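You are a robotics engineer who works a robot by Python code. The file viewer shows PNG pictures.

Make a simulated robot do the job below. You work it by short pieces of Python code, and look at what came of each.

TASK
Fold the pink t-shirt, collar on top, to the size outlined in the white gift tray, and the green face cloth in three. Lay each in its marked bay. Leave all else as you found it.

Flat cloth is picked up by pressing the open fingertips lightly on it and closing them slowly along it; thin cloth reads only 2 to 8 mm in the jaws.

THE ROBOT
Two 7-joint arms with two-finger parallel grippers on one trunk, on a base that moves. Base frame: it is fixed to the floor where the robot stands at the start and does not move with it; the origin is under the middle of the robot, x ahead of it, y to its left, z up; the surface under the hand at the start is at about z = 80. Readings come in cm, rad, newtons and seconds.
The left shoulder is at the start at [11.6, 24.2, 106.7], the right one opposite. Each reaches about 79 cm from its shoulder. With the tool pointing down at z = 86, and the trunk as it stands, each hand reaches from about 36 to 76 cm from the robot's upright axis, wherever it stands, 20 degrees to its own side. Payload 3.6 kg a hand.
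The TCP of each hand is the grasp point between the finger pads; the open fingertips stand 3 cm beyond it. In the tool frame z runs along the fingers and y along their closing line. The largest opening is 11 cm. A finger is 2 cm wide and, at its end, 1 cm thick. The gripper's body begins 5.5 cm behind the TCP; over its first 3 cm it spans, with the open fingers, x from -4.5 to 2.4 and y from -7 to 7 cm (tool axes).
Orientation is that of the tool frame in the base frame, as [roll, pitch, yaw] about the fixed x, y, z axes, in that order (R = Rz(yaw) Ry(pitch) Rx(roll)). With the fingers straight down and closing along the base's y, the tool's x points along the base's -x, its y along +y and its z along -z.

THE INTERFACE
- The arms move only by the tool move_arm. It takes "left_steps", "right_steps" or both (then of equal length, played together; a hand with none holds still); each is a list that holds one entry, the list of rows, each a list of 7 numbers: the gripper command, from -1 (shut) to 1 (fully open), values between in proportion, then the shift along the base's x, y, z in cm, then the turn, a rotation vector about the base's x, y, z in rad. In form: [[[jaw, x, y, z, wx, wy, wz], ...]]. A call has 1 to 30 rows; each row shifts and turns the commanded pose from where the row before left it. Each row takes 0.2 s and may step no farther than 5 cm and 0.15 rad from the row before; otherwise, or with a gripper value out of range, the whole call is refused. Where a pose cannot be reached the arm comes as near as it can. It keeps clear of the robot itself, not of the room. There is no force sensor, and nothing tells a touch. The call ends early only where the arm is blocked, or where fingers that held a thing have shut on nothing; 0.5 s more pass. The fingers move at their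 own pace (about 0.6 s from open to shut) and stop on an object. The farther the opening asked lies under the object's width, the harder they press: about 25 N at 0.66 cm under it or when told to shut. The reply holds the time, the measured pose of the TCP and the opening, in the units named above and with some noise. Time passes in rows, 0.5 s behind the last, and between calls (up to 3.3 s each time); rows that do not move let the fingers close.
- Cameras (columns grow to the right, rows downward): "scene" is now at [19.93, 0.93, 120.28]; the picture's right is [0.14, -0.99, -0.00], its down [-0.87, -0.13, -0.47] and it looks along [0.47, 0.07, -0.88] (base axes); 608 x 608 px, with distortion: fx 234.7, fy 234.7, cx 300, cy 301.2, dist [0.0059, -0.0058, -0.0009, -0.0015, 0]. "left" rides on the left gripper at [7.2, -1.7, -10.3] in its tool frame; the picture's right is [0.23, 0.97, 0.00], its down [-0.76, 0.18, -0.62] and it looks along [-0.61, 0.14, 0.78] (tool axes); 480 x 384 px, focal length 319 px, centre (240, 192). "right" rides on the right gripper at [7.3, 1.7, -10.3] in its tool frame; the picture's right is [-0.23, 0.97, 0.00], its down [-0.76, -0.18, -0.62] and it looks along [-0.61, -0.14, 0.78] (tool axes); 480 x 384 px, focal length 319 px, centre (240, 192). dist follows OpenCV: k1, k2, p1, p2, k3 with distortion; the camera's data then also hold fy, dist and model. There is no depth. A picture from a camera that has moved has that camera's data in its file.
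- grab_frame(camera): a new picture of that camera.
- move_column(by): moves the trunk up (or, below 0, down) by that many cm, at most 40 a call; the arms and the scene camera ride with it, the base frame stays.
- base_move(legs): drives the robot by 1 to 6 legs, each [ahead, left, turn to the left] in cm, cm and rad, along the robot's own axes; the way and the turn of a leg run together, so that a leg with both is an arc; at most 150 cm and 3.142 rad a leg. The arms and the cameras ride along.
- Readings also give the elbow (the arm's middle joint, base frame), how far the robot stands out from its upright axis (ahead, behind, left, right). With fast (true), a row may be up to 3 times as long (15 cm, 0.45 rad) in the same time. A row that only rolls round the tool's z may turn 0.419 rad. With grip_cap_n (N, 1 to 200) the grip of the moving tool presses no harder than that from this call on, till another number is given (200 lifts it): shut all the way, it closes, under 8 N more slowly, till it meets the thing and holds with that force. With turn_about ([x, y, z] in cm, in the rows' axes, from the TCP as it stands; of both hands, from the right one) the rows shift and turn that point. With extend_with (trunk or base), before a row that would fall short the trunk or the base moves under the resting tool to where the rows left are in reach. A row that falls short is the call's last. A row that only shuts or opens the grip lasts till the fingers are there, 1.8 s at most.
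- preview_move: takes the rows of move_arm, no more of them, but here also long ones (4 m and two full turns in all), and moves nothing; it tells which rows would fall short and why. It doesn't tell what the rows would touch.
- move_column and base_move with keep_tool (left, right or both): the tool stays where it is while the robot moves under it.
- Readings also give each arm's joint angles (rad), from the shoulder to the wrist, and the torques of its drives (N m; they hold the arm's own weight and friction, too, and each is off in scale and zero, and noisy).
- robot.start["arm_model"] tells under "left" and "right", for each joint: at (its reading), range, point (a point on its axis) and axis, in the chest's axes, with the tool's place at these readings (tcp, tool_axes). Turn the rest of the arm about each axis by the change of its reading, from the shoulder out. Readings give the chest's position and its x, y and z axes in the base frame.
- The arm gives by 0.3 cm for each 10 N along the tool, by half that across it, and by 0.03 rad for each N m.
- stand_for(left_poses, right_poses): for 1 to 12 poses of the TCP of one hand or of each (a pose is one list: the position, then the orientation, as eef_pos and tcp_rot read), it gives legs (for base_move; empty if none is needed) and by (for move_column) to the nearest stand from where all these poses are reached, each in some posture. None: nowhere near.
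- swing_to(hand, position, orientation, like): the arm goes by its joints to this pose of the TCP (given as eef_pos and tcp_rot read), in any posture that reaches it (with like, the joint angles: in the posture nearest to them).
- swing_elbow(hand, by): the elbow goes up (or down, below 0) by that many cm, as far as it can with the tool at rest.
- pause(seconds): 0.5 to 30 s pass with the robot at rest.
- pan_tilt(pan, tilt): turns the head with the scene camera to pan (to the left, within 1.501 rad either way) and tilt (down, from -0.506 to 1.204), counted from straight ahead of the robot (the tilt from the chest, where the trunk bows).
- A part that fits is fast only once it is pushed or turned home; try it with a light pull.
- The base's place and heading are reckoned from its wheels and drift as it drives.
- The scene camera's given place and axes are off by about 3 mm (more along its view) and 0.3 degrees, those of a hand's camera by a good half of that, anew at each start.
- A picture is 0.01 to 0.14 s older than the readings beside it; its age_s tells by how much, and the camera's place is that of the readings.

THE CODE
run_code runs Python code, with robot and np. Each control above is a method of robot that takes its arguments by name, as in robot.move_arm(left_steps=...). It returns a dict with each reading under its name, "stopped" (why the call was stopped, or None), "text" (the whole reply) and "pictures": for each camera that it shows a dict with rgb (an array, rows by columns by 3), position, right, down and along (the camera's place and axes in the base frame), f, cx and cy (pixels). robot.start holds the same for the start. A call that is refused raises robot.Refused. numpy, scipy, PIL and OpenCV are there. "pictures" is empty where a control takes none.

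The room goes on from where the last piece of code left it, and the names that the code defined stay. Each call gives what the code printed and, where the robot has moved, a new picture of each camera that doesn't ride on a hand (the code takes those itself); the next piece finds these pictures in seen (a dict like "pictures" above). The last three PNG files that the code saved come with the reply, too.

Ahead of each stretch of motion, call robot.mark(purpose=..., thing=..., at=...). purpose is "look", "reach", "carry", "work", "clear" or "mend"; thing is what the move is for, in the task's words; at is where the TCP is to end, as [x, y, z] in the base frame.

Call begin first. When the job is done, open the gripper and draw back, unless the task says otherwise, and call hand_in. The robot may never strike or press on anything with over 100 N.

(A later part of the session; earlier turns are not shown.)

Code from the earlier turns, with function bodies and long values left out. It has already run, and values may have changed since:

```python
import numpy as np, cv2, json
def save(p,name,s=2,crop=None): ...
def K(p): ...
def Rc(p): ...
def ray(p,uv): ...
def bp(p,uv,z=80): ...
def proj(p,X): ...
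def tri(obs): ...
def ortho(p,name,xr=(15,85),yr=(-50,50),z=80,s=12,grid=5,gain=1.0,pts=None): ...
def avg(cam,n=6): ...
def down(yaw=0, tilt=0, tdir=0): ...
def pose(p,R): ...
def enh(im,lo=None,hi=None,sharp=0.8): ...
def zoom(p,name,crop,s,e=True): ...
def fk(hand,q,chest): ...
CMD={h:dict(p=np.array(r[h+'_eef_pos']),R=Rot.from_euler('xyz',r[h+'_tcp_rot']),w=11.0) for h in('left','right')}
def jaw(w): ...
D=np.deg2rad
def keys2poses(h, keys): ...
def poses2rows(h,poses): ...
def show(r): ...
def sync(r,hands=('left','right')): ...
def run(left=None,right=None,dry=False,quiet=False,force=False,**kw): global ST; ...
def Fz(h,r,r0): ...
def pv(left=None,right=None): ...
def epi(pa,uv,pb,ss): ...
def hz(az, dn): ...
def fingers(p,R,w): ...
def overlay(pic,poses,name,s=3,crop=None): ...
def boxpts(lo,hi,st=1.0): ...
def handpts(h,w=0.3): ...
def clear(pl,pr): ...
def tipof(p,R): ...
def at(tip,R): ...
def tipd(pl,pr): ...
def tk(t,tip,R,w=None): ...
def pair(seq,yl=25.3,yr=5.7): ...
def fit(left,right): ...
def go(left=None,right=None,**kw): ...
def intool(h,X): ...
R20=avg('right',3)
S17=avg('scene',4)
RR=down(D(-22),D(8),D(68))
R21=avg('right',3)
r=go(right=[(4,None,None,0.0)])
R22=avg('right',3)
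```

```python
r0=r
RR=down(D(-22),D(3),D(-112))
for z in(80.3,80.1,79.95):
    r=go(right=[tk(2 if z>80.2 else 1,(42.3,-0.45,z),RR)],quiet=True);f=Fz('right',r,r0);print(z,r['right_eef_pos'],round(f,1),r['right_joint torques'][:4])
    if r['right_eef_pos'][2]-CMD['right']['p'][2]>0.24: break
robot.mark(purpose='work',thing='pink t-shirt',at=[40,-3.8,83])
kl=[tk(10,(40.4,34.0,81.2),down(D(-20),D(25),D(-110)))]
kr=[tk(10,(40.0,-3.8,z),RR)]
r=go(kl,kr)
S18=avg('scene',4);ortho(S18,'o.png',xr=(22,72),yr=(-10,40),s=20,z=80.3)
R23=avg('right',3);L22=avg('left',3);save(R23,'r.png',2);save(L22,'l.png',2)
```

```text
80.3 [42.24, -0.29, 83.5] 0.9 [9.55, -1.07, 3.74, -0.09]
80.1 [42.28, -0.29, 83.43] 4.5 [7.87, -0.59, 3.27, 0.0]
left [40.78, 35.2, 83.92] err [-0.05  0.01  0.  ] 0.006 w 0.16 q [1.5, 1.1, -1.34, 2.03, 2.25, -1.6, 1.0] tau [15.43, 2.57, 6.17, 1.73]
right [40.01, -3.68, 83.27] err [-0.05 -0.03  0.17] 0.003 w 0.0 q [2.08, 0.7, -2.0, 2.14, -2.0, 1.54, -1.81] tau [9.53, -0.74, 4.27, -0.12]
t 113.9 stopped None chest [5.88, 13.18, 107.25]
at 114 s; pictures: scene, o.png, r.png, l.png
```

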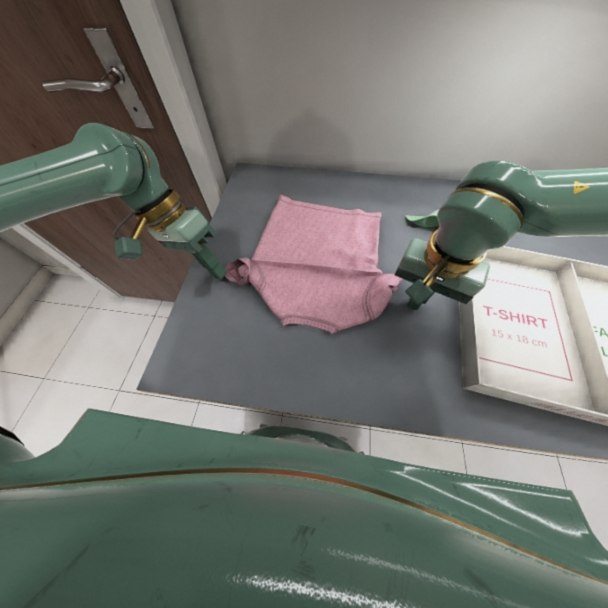

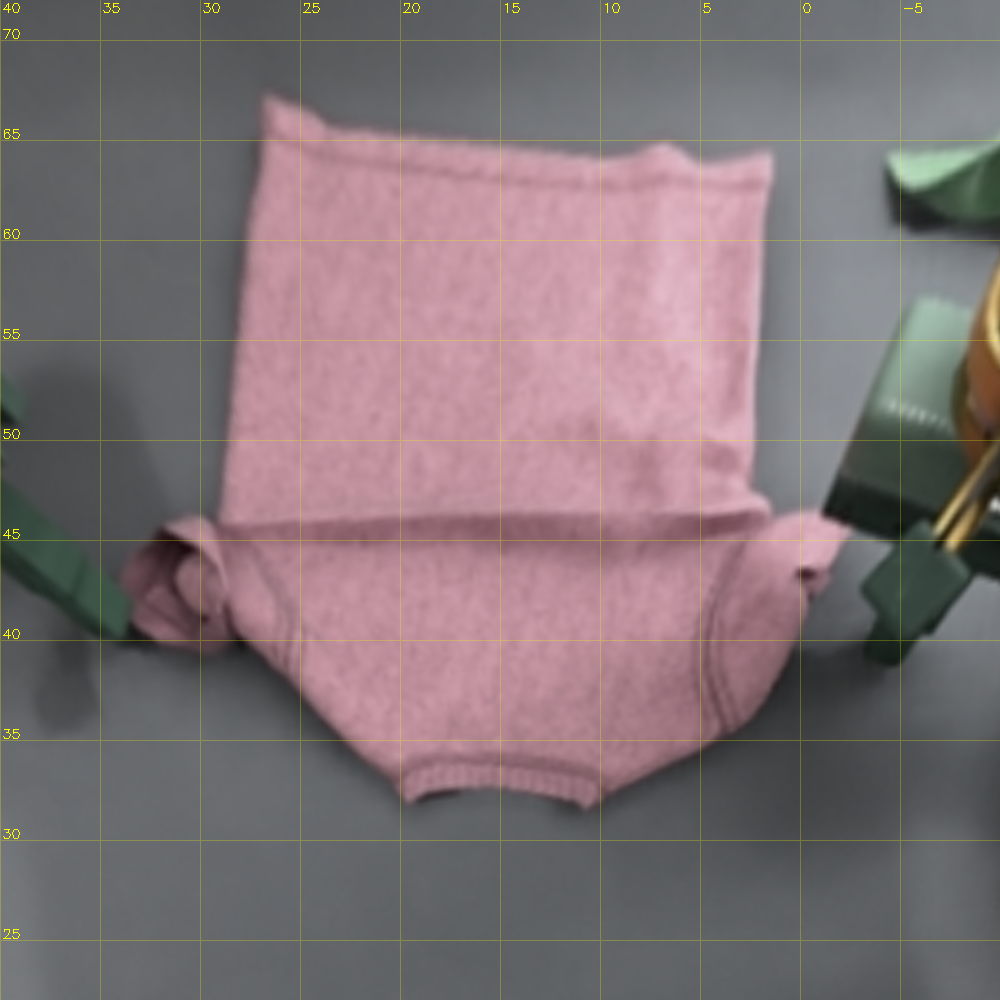

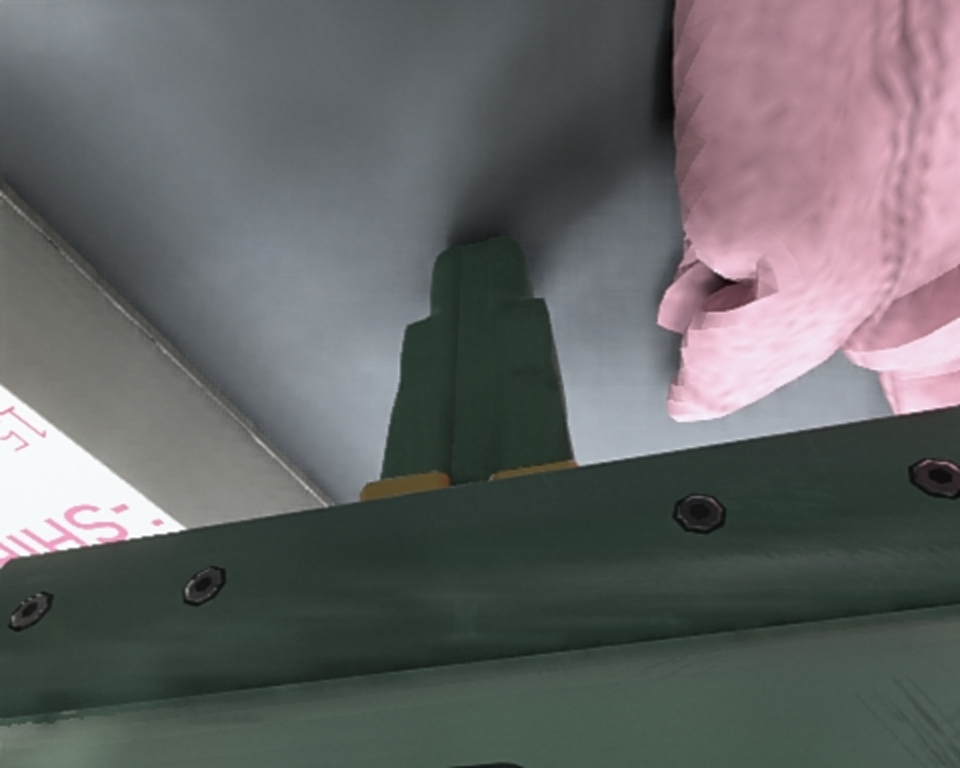

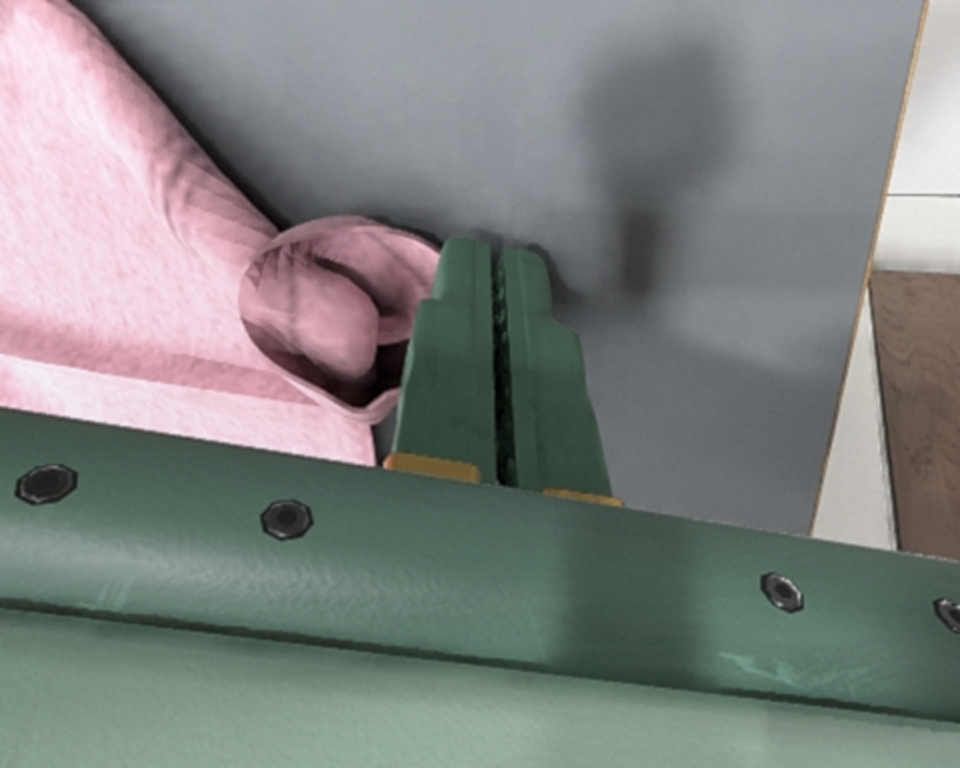

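```python
S18=avg('scene',8)
zoom(S18,'s.png',(365,255,425,315),14)
zoom(R23,'r.png',(310,90,430,220),7)
zoom(S18,'s2.png',(212,245,272,305),14)
epi(R23,(329,160),[S18],np.arange(15,20,.5))
```

```text
15.0 [42.7 -0.8 81.2] [[395.0, 287.0]]
   15.5 [42.9 -0.9 80.8] [[395.0, 287.0]]
   16.0 [43.2 -0.9 80.4] [[394.0, 287.0]]
   16.5 [43.5 -1.  80. ] [[394.0, 286.0]]
   17.0 [43.8 -1.  79.6] [[393.0, 286.0]]
   17.5 [44.1 -1.1 79.2] [[393.0, 286.0]]
   18.0 [44.3 -1.2 78.8] [[392.0, 286.0]]
   18.5 [44.6 -1.2 78.4] [[392.0, 286.0]]
   19.0 [44.9 -1.3 78. ] [[392.0, 286.0]]
   19.5 [45.2 -1.4 77.6] [[391.0, 286.0]]
at 114 s; pictures: s.png, r.png, s2.png
```

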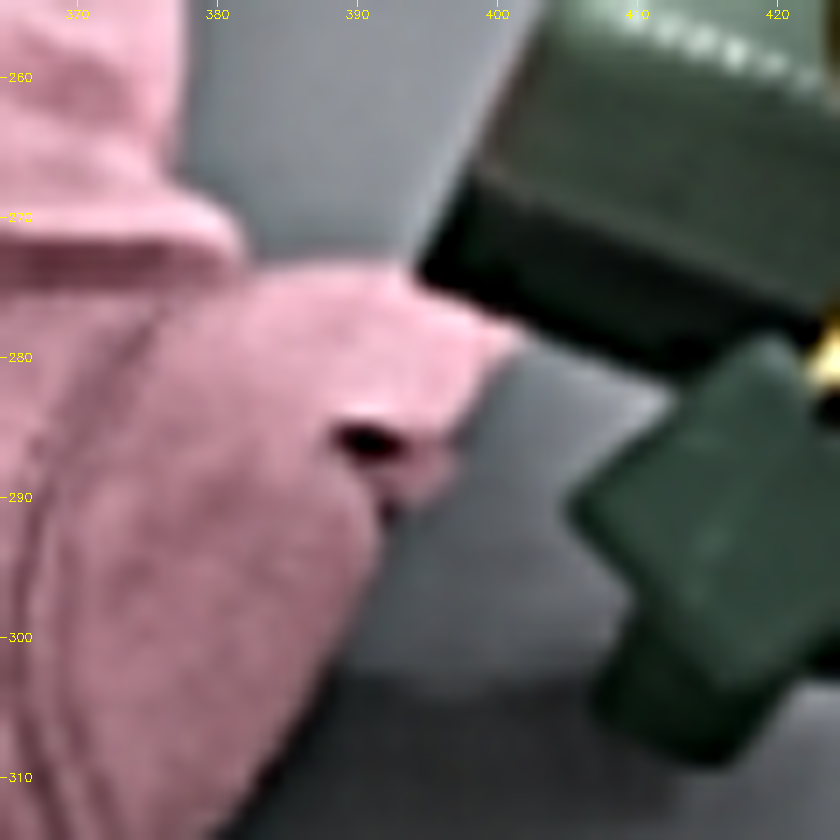

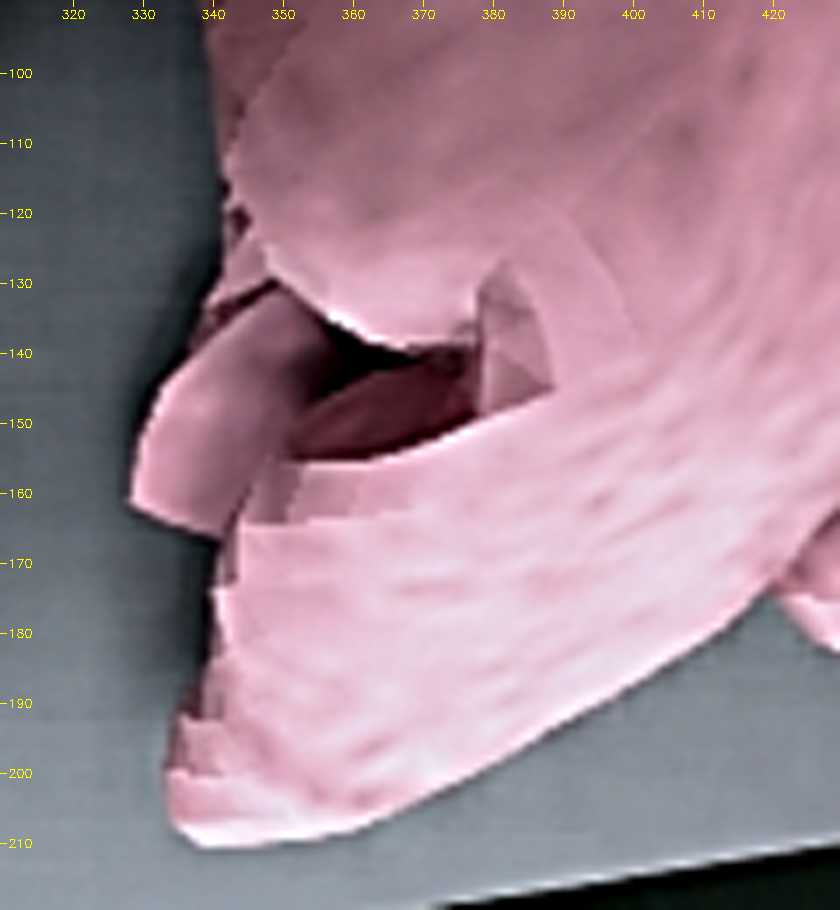

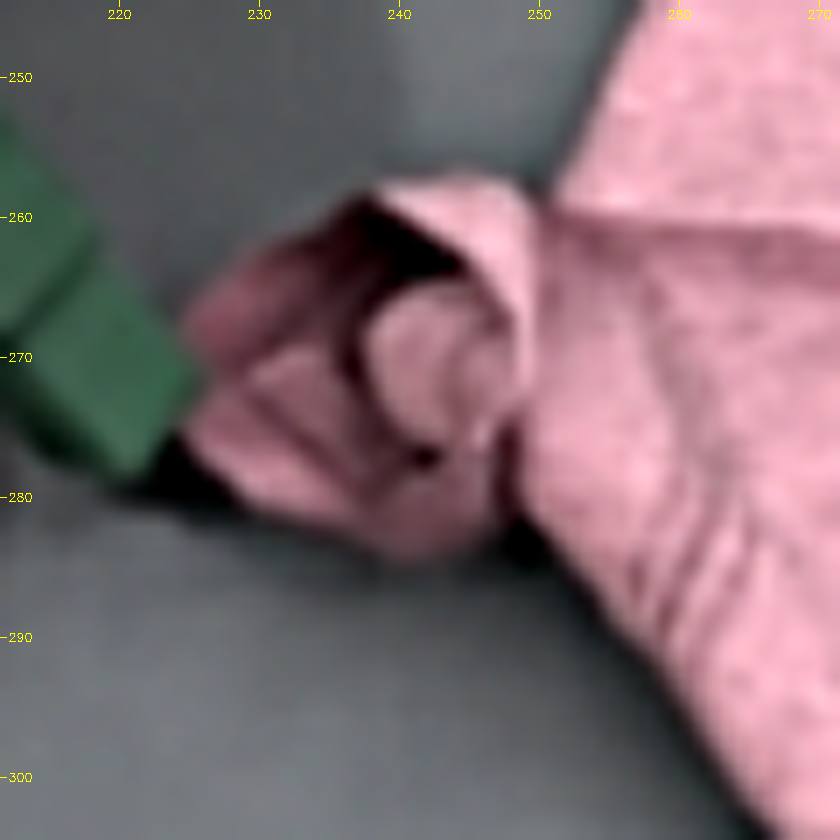

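```python
robot.mark(purpose='reach',thing='pink t-shirt',at=[41.3,0,83.6])
RR=down(D(-35));RL=down(D(-85),D(10),D(-85))
tl=tipof(CMD['left']['p'],CMD['left']['R'])
kl=[tk(2,tl+[0,-0.3,0.2],CMD['left']['R'],2.0),tk(6,(40.5,33.2,85),down(D(-45),D(20),D(-100)),2.6),tk(12,(39.8,31.5,86),RL,2.6)]
kr=[tk(4,(40.2,-3.0,84),down(D(-28)),2.0),tk(8,(41.2,-0.1,84.3),RR,3.2),tk(12,(41.2,-0.1,81.0),RR,3.2)]
r=go(kl,kr)
S19=avg('scene',4);zoom(S19,'s2.png',(212,245,272,305),12)
R24=avg('right',3);L23=avg('left',3);save(R24,'r.png',2);save(L23,'l.png',2)
```

```text
left [39.78, 32.08, 88.97] err [0.03 0.06 0.02] 0.002 w 2.64 q [1.61, 0.96, -1.26, 2.23, 2.19, -1.92, 0.39] tau [15.59, 1.12, 5.8, 1.05]
right [41.12, -0.1, 84.11] err [-0.08  0.    0.11] 0.004 w 3.2 q [2.04, 0.63, -1.92, 2.09, -1.99, 1.54, -1.55] tau [9.53, 0.11, 4.41, -0.25]
t 117.0 stopped None chest [5.9, 13.16, 107.25]
at 117 s; pictures: scene, s2.png, r.png, l.png
```

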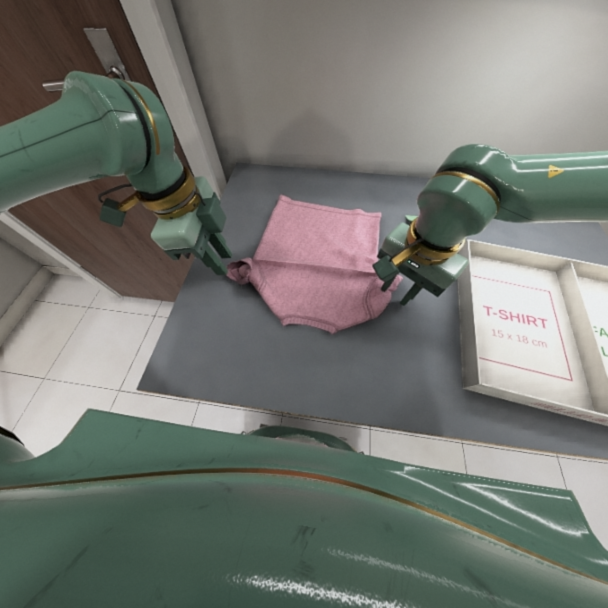

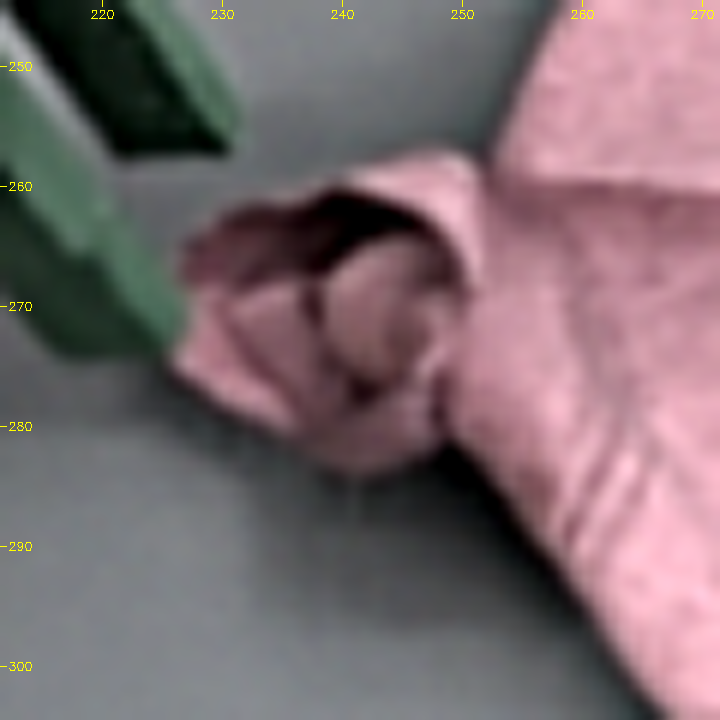

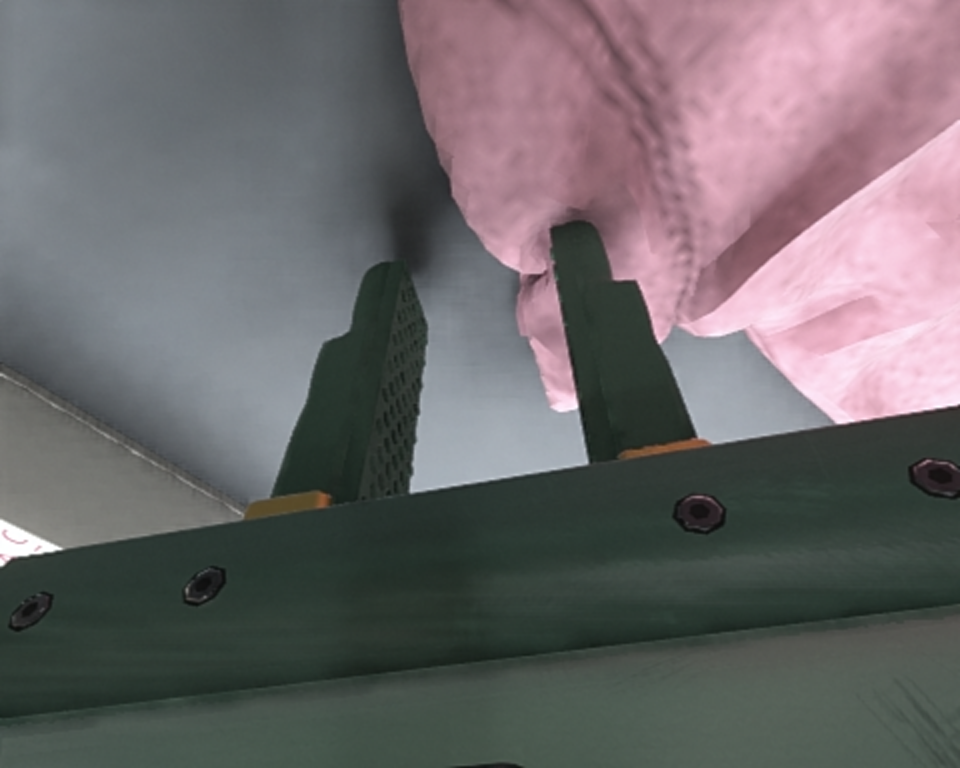

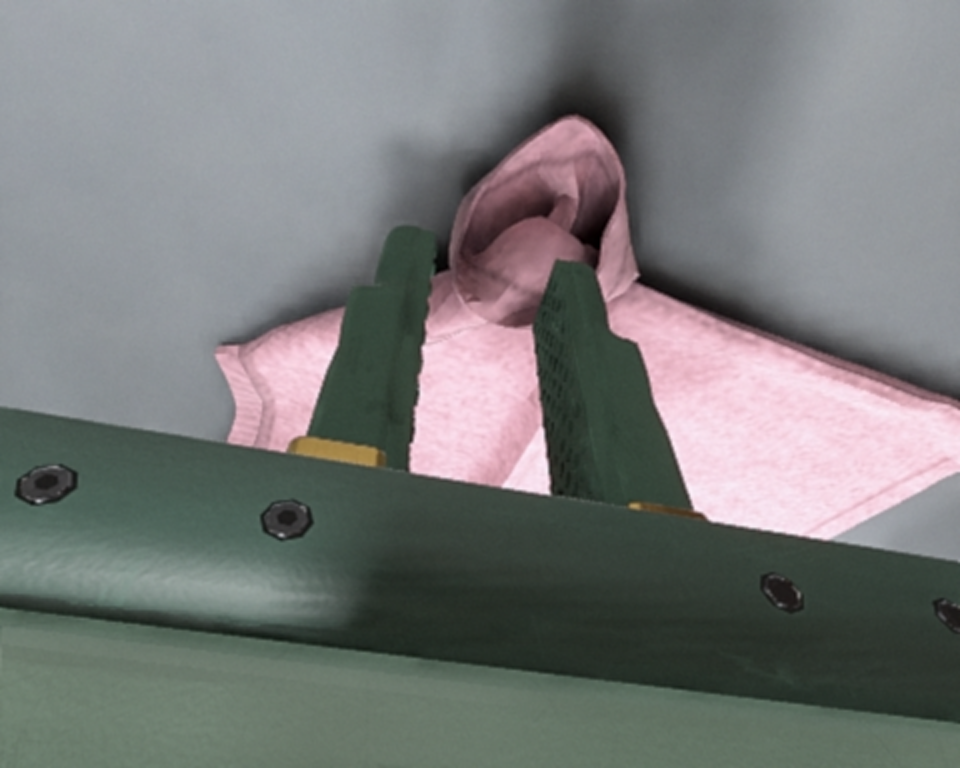

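```python
zoom(L23,'l.png',(205,45,335,180),7)
for uv in[(225,128),(232,100),(255,77),(238,156),(287,58)]:
    print(uv)
    for z in(81,81.5,82,82.5,83):
        X=bp(L23,uv,z);print('   ',X.round(1),proj(S19,X).round(1),proj(L22,X).round())
```

```text
(225, 128)
    [39.7 28.2 81. ] [246.9 281.7] [144. 117.]
    [39.6 28.6 81.5] [244.4 280.4] [143. 119.]
    [39.6 29.  82. ] [241.9 279. ] [142. 121.]
    [39.5 29.4 82.5] [239.4 277.6] [141. 124.]
    [39.4 29.7 83. ] [236.8 276.2] [140. 126.]
(232, 100)
    [39.5 30.4 81. ] [236.2 281.1] [176. 116.]
    [39.5 30.7 81.5] [234.  279.8] [175. 118.]
    [39.4 31.  82. ] [231.7 278.4] [174. 120.]
    [39.3 31.3 82.5] [229.4 277.1] [173. 123.]
    [39.3 31.6 83. ] [227.  275.7] [172. 125.]
(255, 77)
    [40.3 32.2 81. ] [228.3 276.6] [209. 134.]
    [40.2 32.5 81.5] [226.3 275.4] [209. 136.]
    [40.2 32.7 82. ] [224.2 274.2] [208. 138.]
    [40.1 33.  82.5] [222.  272.9] [207. 141.]
    [40.  33.2 83. ] [219.8 271.7] [206. 143.]
(238, 156)
    [41.2 26.2 81. ] [258.6 276.6] [123. 141.]
    [41.1 26.6 81.5] [256.  275.4] [122. 143.]
    [41.  27.1 82. ] [253.3 274.1] [121. 145.]
    [40.9 27.5 82.5] [250.5 272.9] [120. 147.]
    [40.8 27.9 83. ] [247.7 271.6] [119. 150.]
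(287, 58)
    [41.6 33.8 81. ] [222.5 270.6] [240. 160.]
    [41.5 34.  81.5] [220.6 269.6] [240. 162.]
    [41.3 34.2 82. ] [218.6 268.5] [239. 165.]
    [41.2 34.4 82.5] [216.6 267.3] [238. 167.]
    [41.1 34.6 83. ] [214.6 266.2] [238. 170.]
at 117 s; pictures: l.png
```

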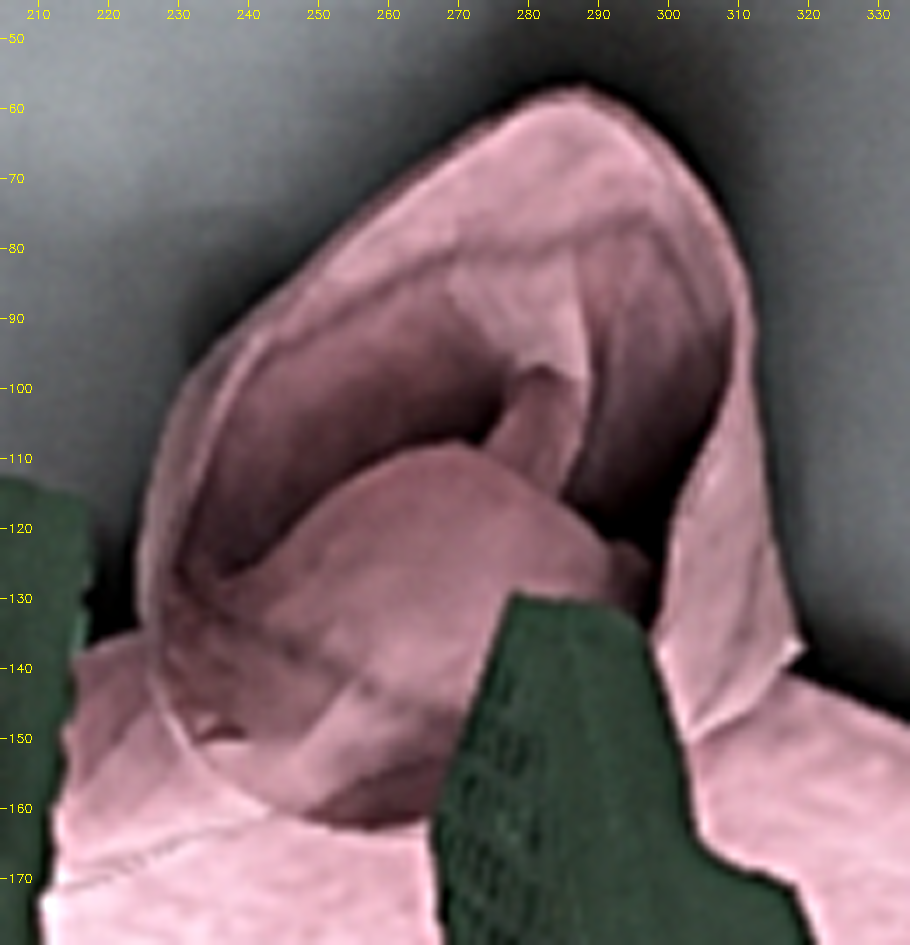

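```python
r0=r
RL=down(D(-105),D(8),D(-105))
kl=[tk(5,(39.5,31.1,82.8),RL,2.6),tk(9,(39.5,31.0,80.3),RL,2.6)]
kr=[tk(3,(41.2,0.0,83.0),RR,3.2),tk(5,(41.7,1.2,82.8),RR,3.4),tk(9,(41.6,1.1,80.65),RR,3.4)]
r=go(kl,kr);print(Fz('right',r,r0))
R25=avg('right',3);L24=avg('left',3);save(R25,'r.png',2);save(L24,'l.png',2)
```

```text
left [39.61, 31.45, 83.4] err [0.   0.05 0.13] 0.005 w 2.64 q [1.45, 0.9, -1.27, 2.18, 2.07, -1.93, 0.04] tau [15.23, 1.88, 5.66, 1.64]
right [41.5, 1.08, 83.82] err [-0.1  -0.02  0.17] 0.003 w 3.52 q [2.03, 0.59, -1.92, 2.06, -1.99, 1.53, -1.54] tau [9.34, -1.08, 4.34, -0.13]
t 119.3 stopped None chest [5.88, 13.16, 107.26]
0.5752922910300424
at 120 s; pictures: scene, r.png, l.png
```

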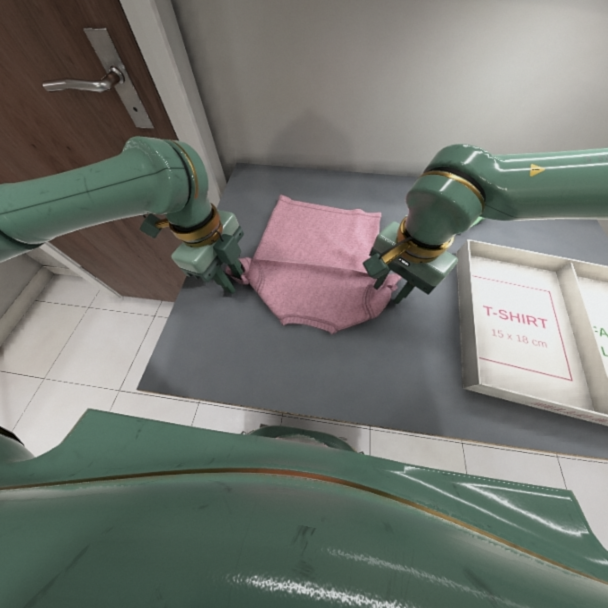

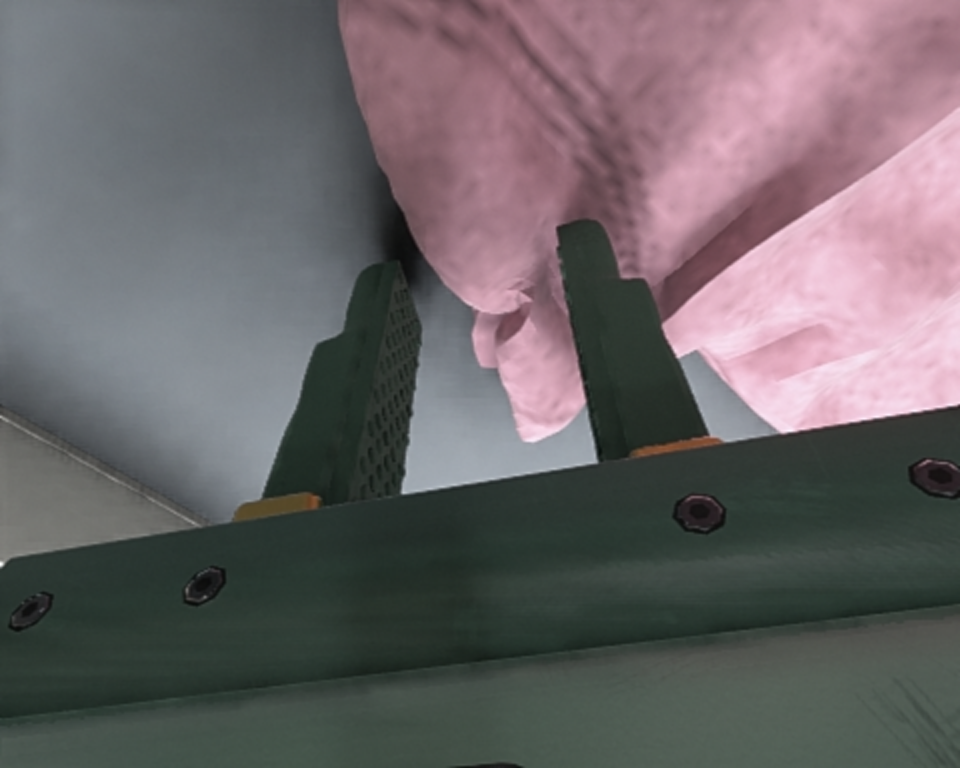

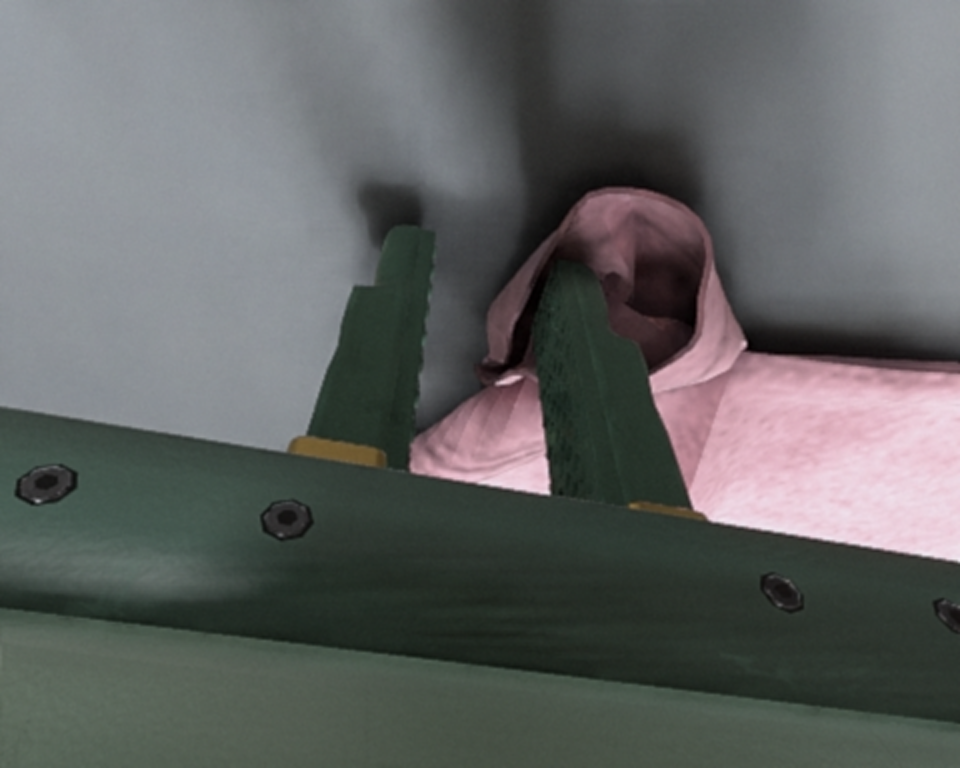

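```python
pL=CMD['left']['p']+[0,0,-0.15];pR=CMD['right']['p']+[0,0,-0.45]
r=go([(1,pL,None,2.6),(7,pL,None,0.0)],[(1,pR,None,3.4),(7,pR+[-0.3,-0.4,0],None,0.0)])
R26=avg('right',3);L25=avg('left',3);save(R26,'r.png',2);save(L25,'l.png',2)
```

```text
left [39.63, 31.47, 83.17] err [0.02 0.07 0.05] 0.002 w 0.2 q [1.44, 0.9, -1.26, 2.18, 2.06, -1.93, 0.03] tau [16.05, 1.91, 5.29, 1.45]
right [41.32, 0.8, 83.51] err [0.02 0.1  0.31] 0.009 w 0.56 q [2.02, 0.6, -1.92, 2.07, -2.0, 1.52, -1.53] tau [8.44, 0.29, 2.95, -0.04]
t 127.2 stopped None chest [5.88, 13.19, 107.26]
at 127 s; pictures: scene, r.png, l.png
```

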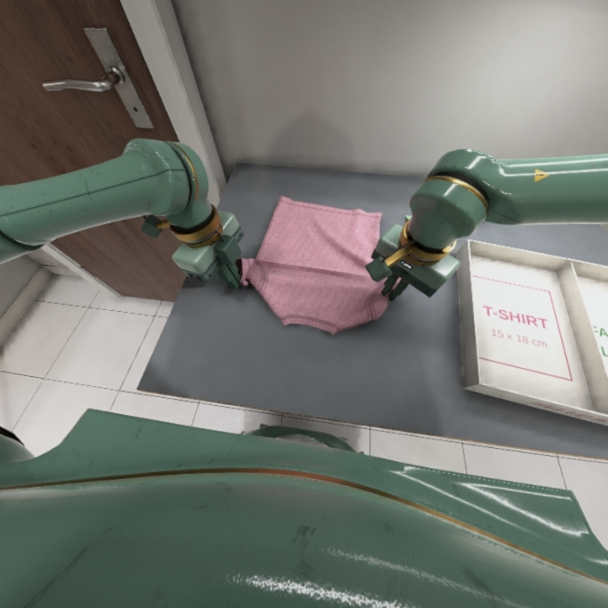

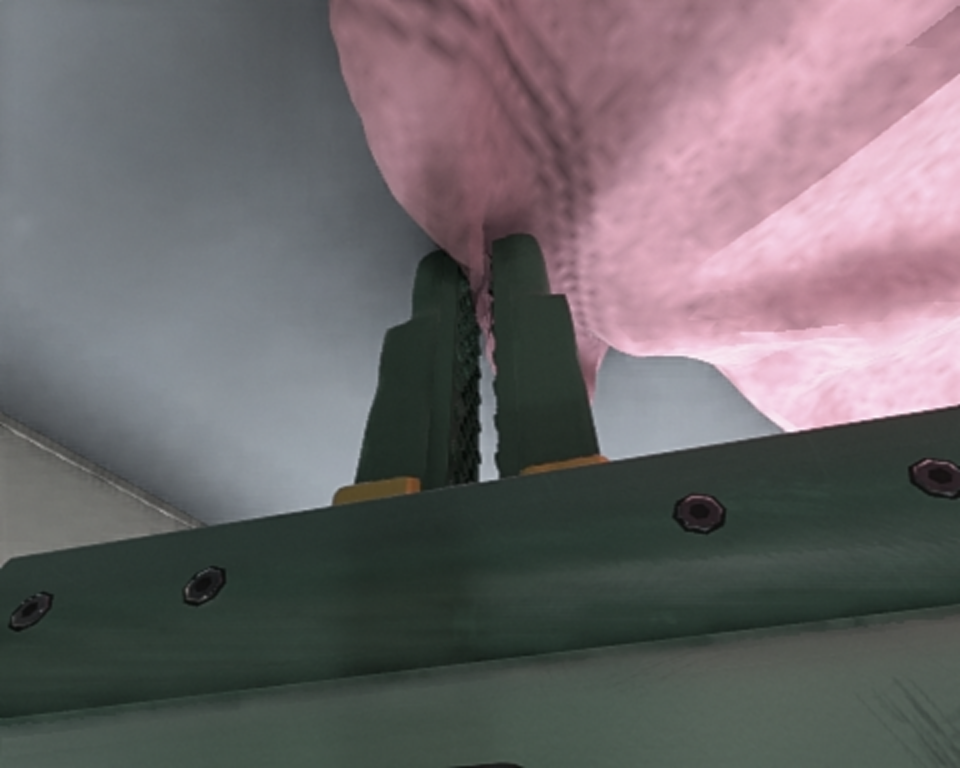

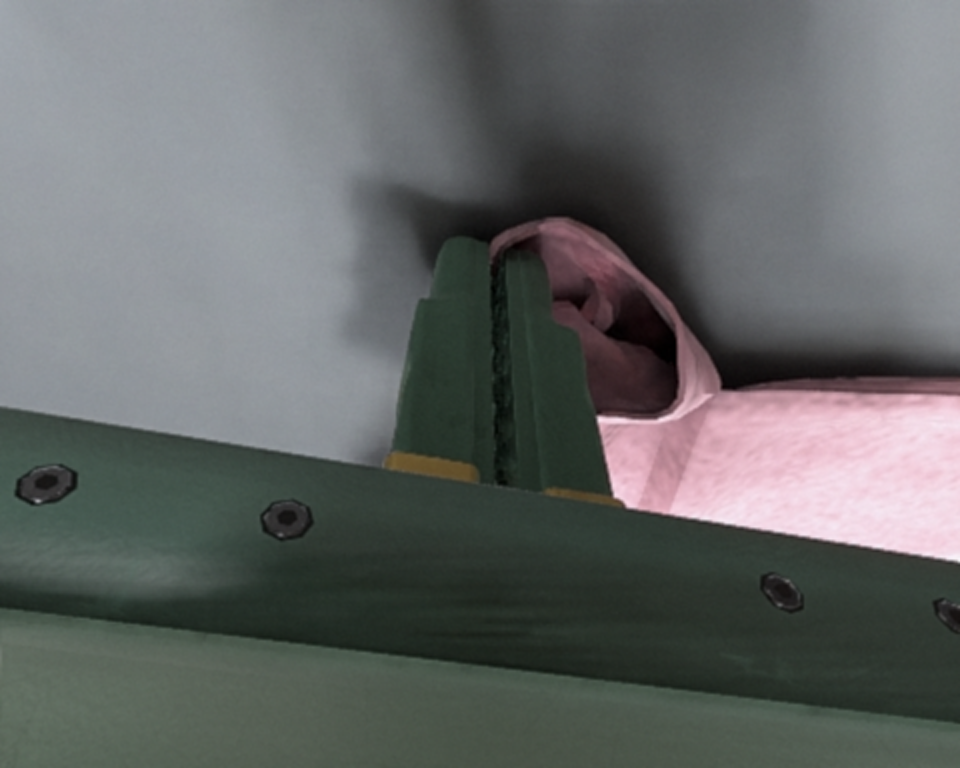

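```python
robot.mark(purpose='work',thing='pink t-shirt',at=[38,34,88])
kl=[tk(10,(38.3,33.3,85.5),down(D(-110),D(30),D(-110)))]
kr=[tk(10,(38.5,-1.6,85.5),down(D(-55),D(15),D(110)))]
r=go(kl,kr)
S20=avg('scene',4);zoom(S20,'s.png',(200,185,430,345),5,e=False)
R27=avg('right',3);L26=avg('left',3);save(R27,'r.png',2);save(L26,'l.png',2)
```

```text
left [38.82, 34.65, 88.17] err [ 0.01 -0.06  0.07] 0.006 w 0.2 q [1.34, 1.12, -1.04, 2.1, 2.4, -1.75, -0.46] tau [15.32, 3.34, 5.72, 1.39]
right [38.7, -2.36, 88.51] err [-0.07 -0.03  0.11] 0.002 w 0.32 q [2.01, 0.9, -1.76, 2.19, -1.79, 1.5, -1.37] tau [8.88, -0.06, 4.55, -0.28]
t 129.8 stopped None chest [5.89, 13.16, 107.25]
at 130 s; pictures: scene, s.png, r.png, l.png
```

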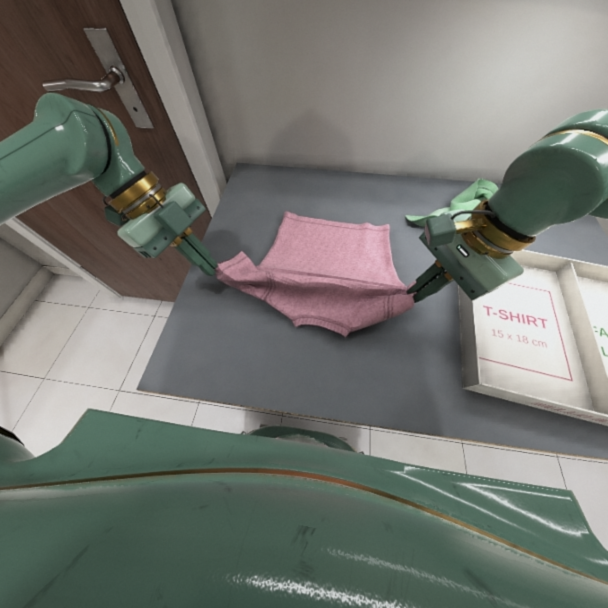

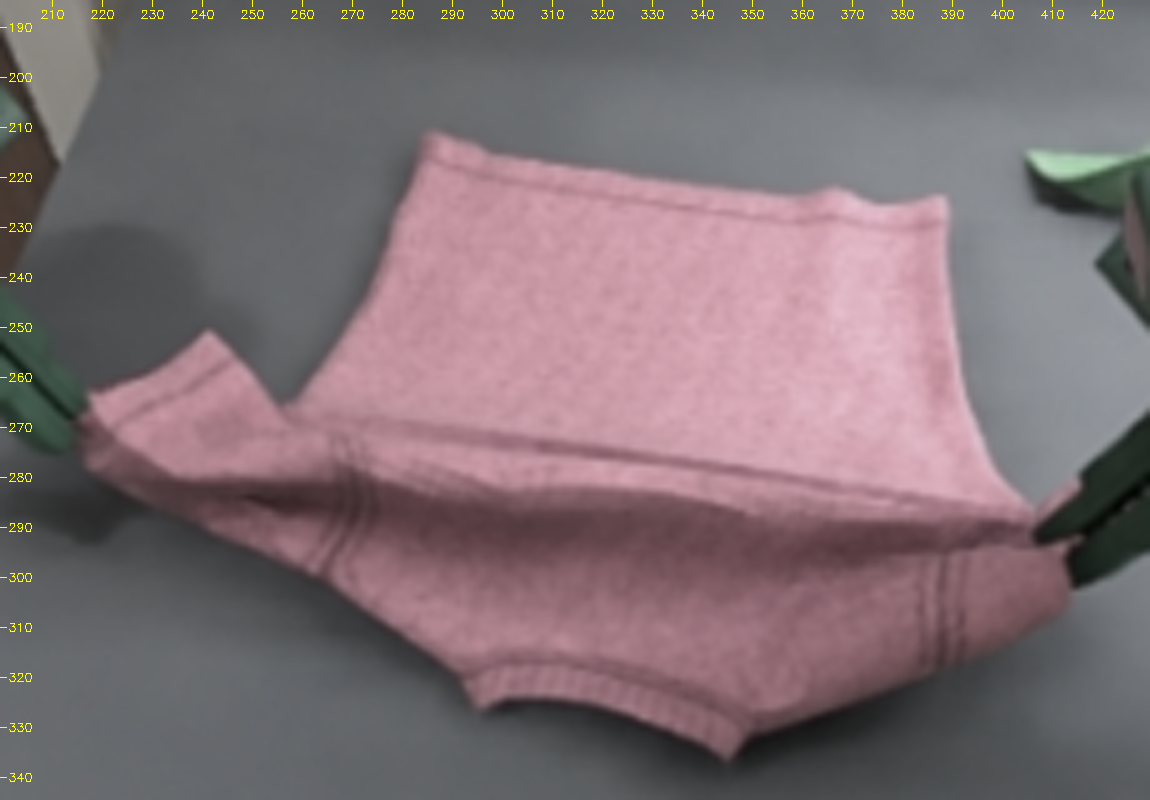

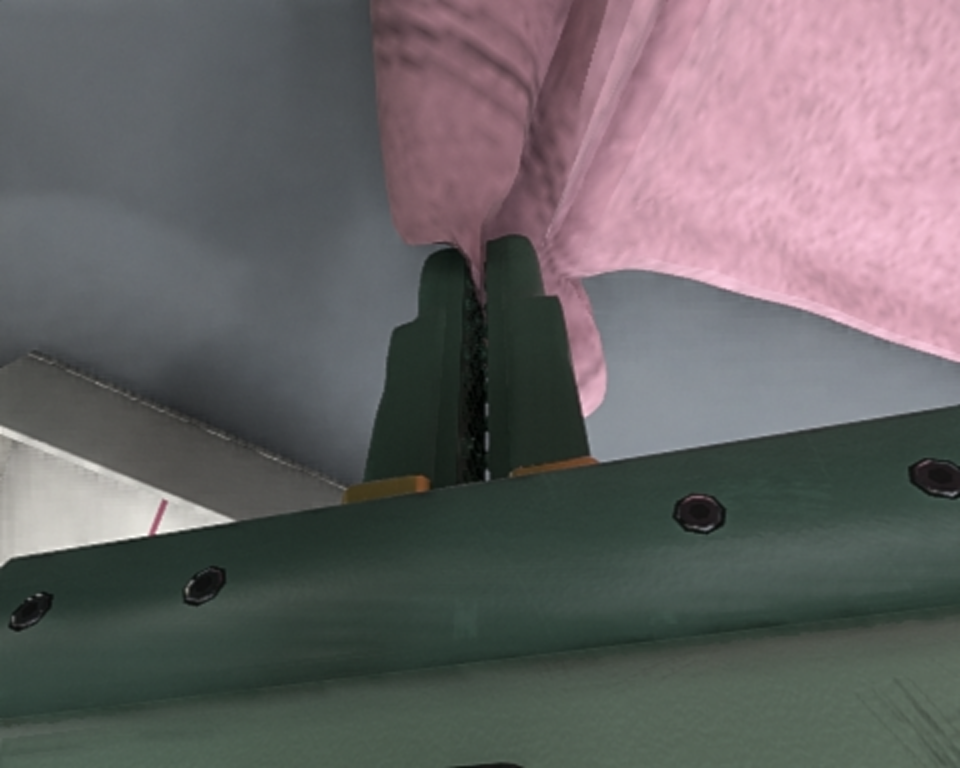

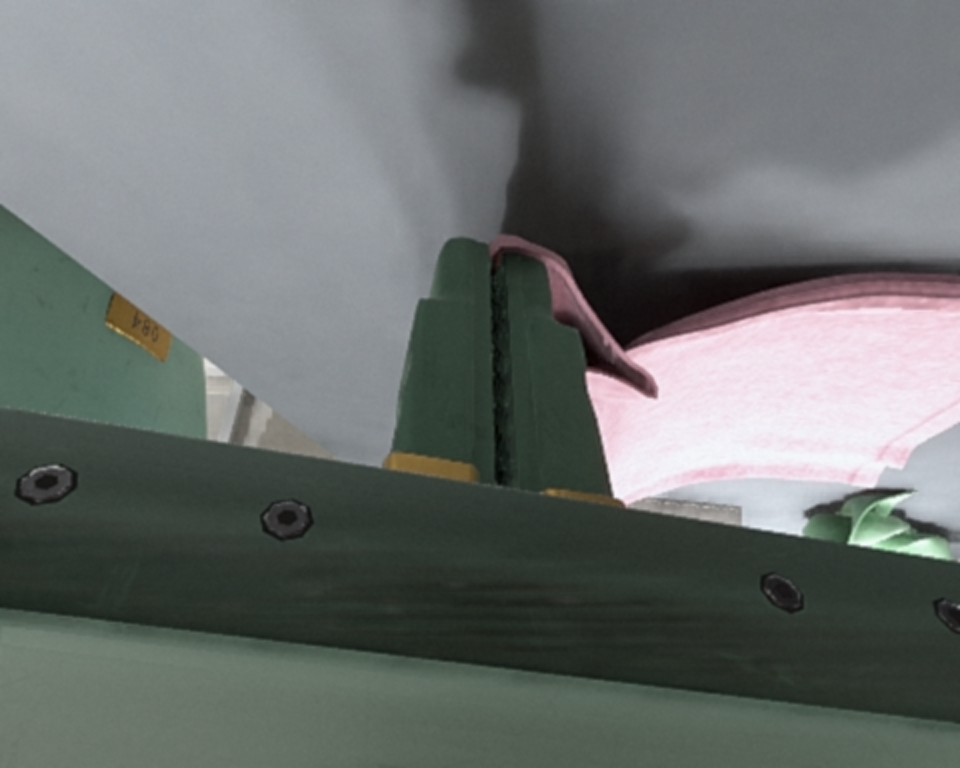

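```python
ortho(S20,'o0.png',xr=(22,72),yr=(-10,40),s=14,z=80.3)
kl=[tk(8,(37.3,33.2,81.6),down(D(-110),D(35),D(-110)))]
kr=[tk(8,(37.3,-2.2,81.8),down(D(-60),D(15),D(110)))]
r=go(kl,kr)
S21=avg('scene',4);ortho(S21,'o.png',xr=(22,72),yr=(-10,40),s=20,z=80.3)
R28=avg('right',3);L27=avg('left',3);save(R28,'r.png',2)
```

```text
left [37.82, 34.79, 84.16] err [-0.07 -0.03  0.1 ] 0.004 w 0.2 q [1.18, 1.15, -1.02, 2.09, 2.33, -1.6, -0.63] tau [14.28, 4.91, 5.97, 2.01]
right [37.53, -2.98, 84.83] err [-0.04 -0.05  0.13] 0.005 w 0.32 q [1.95, 0.93, -1.82, 2.23, -1.86, 1.41, -1.24] tau [8.28, -0.58, 4.21, 0.05]
t 132.1 stopped None chest [5.88, 13.16, 107.24]
at 132 s; pictures: scene, o0.png, o.png, r.png
```

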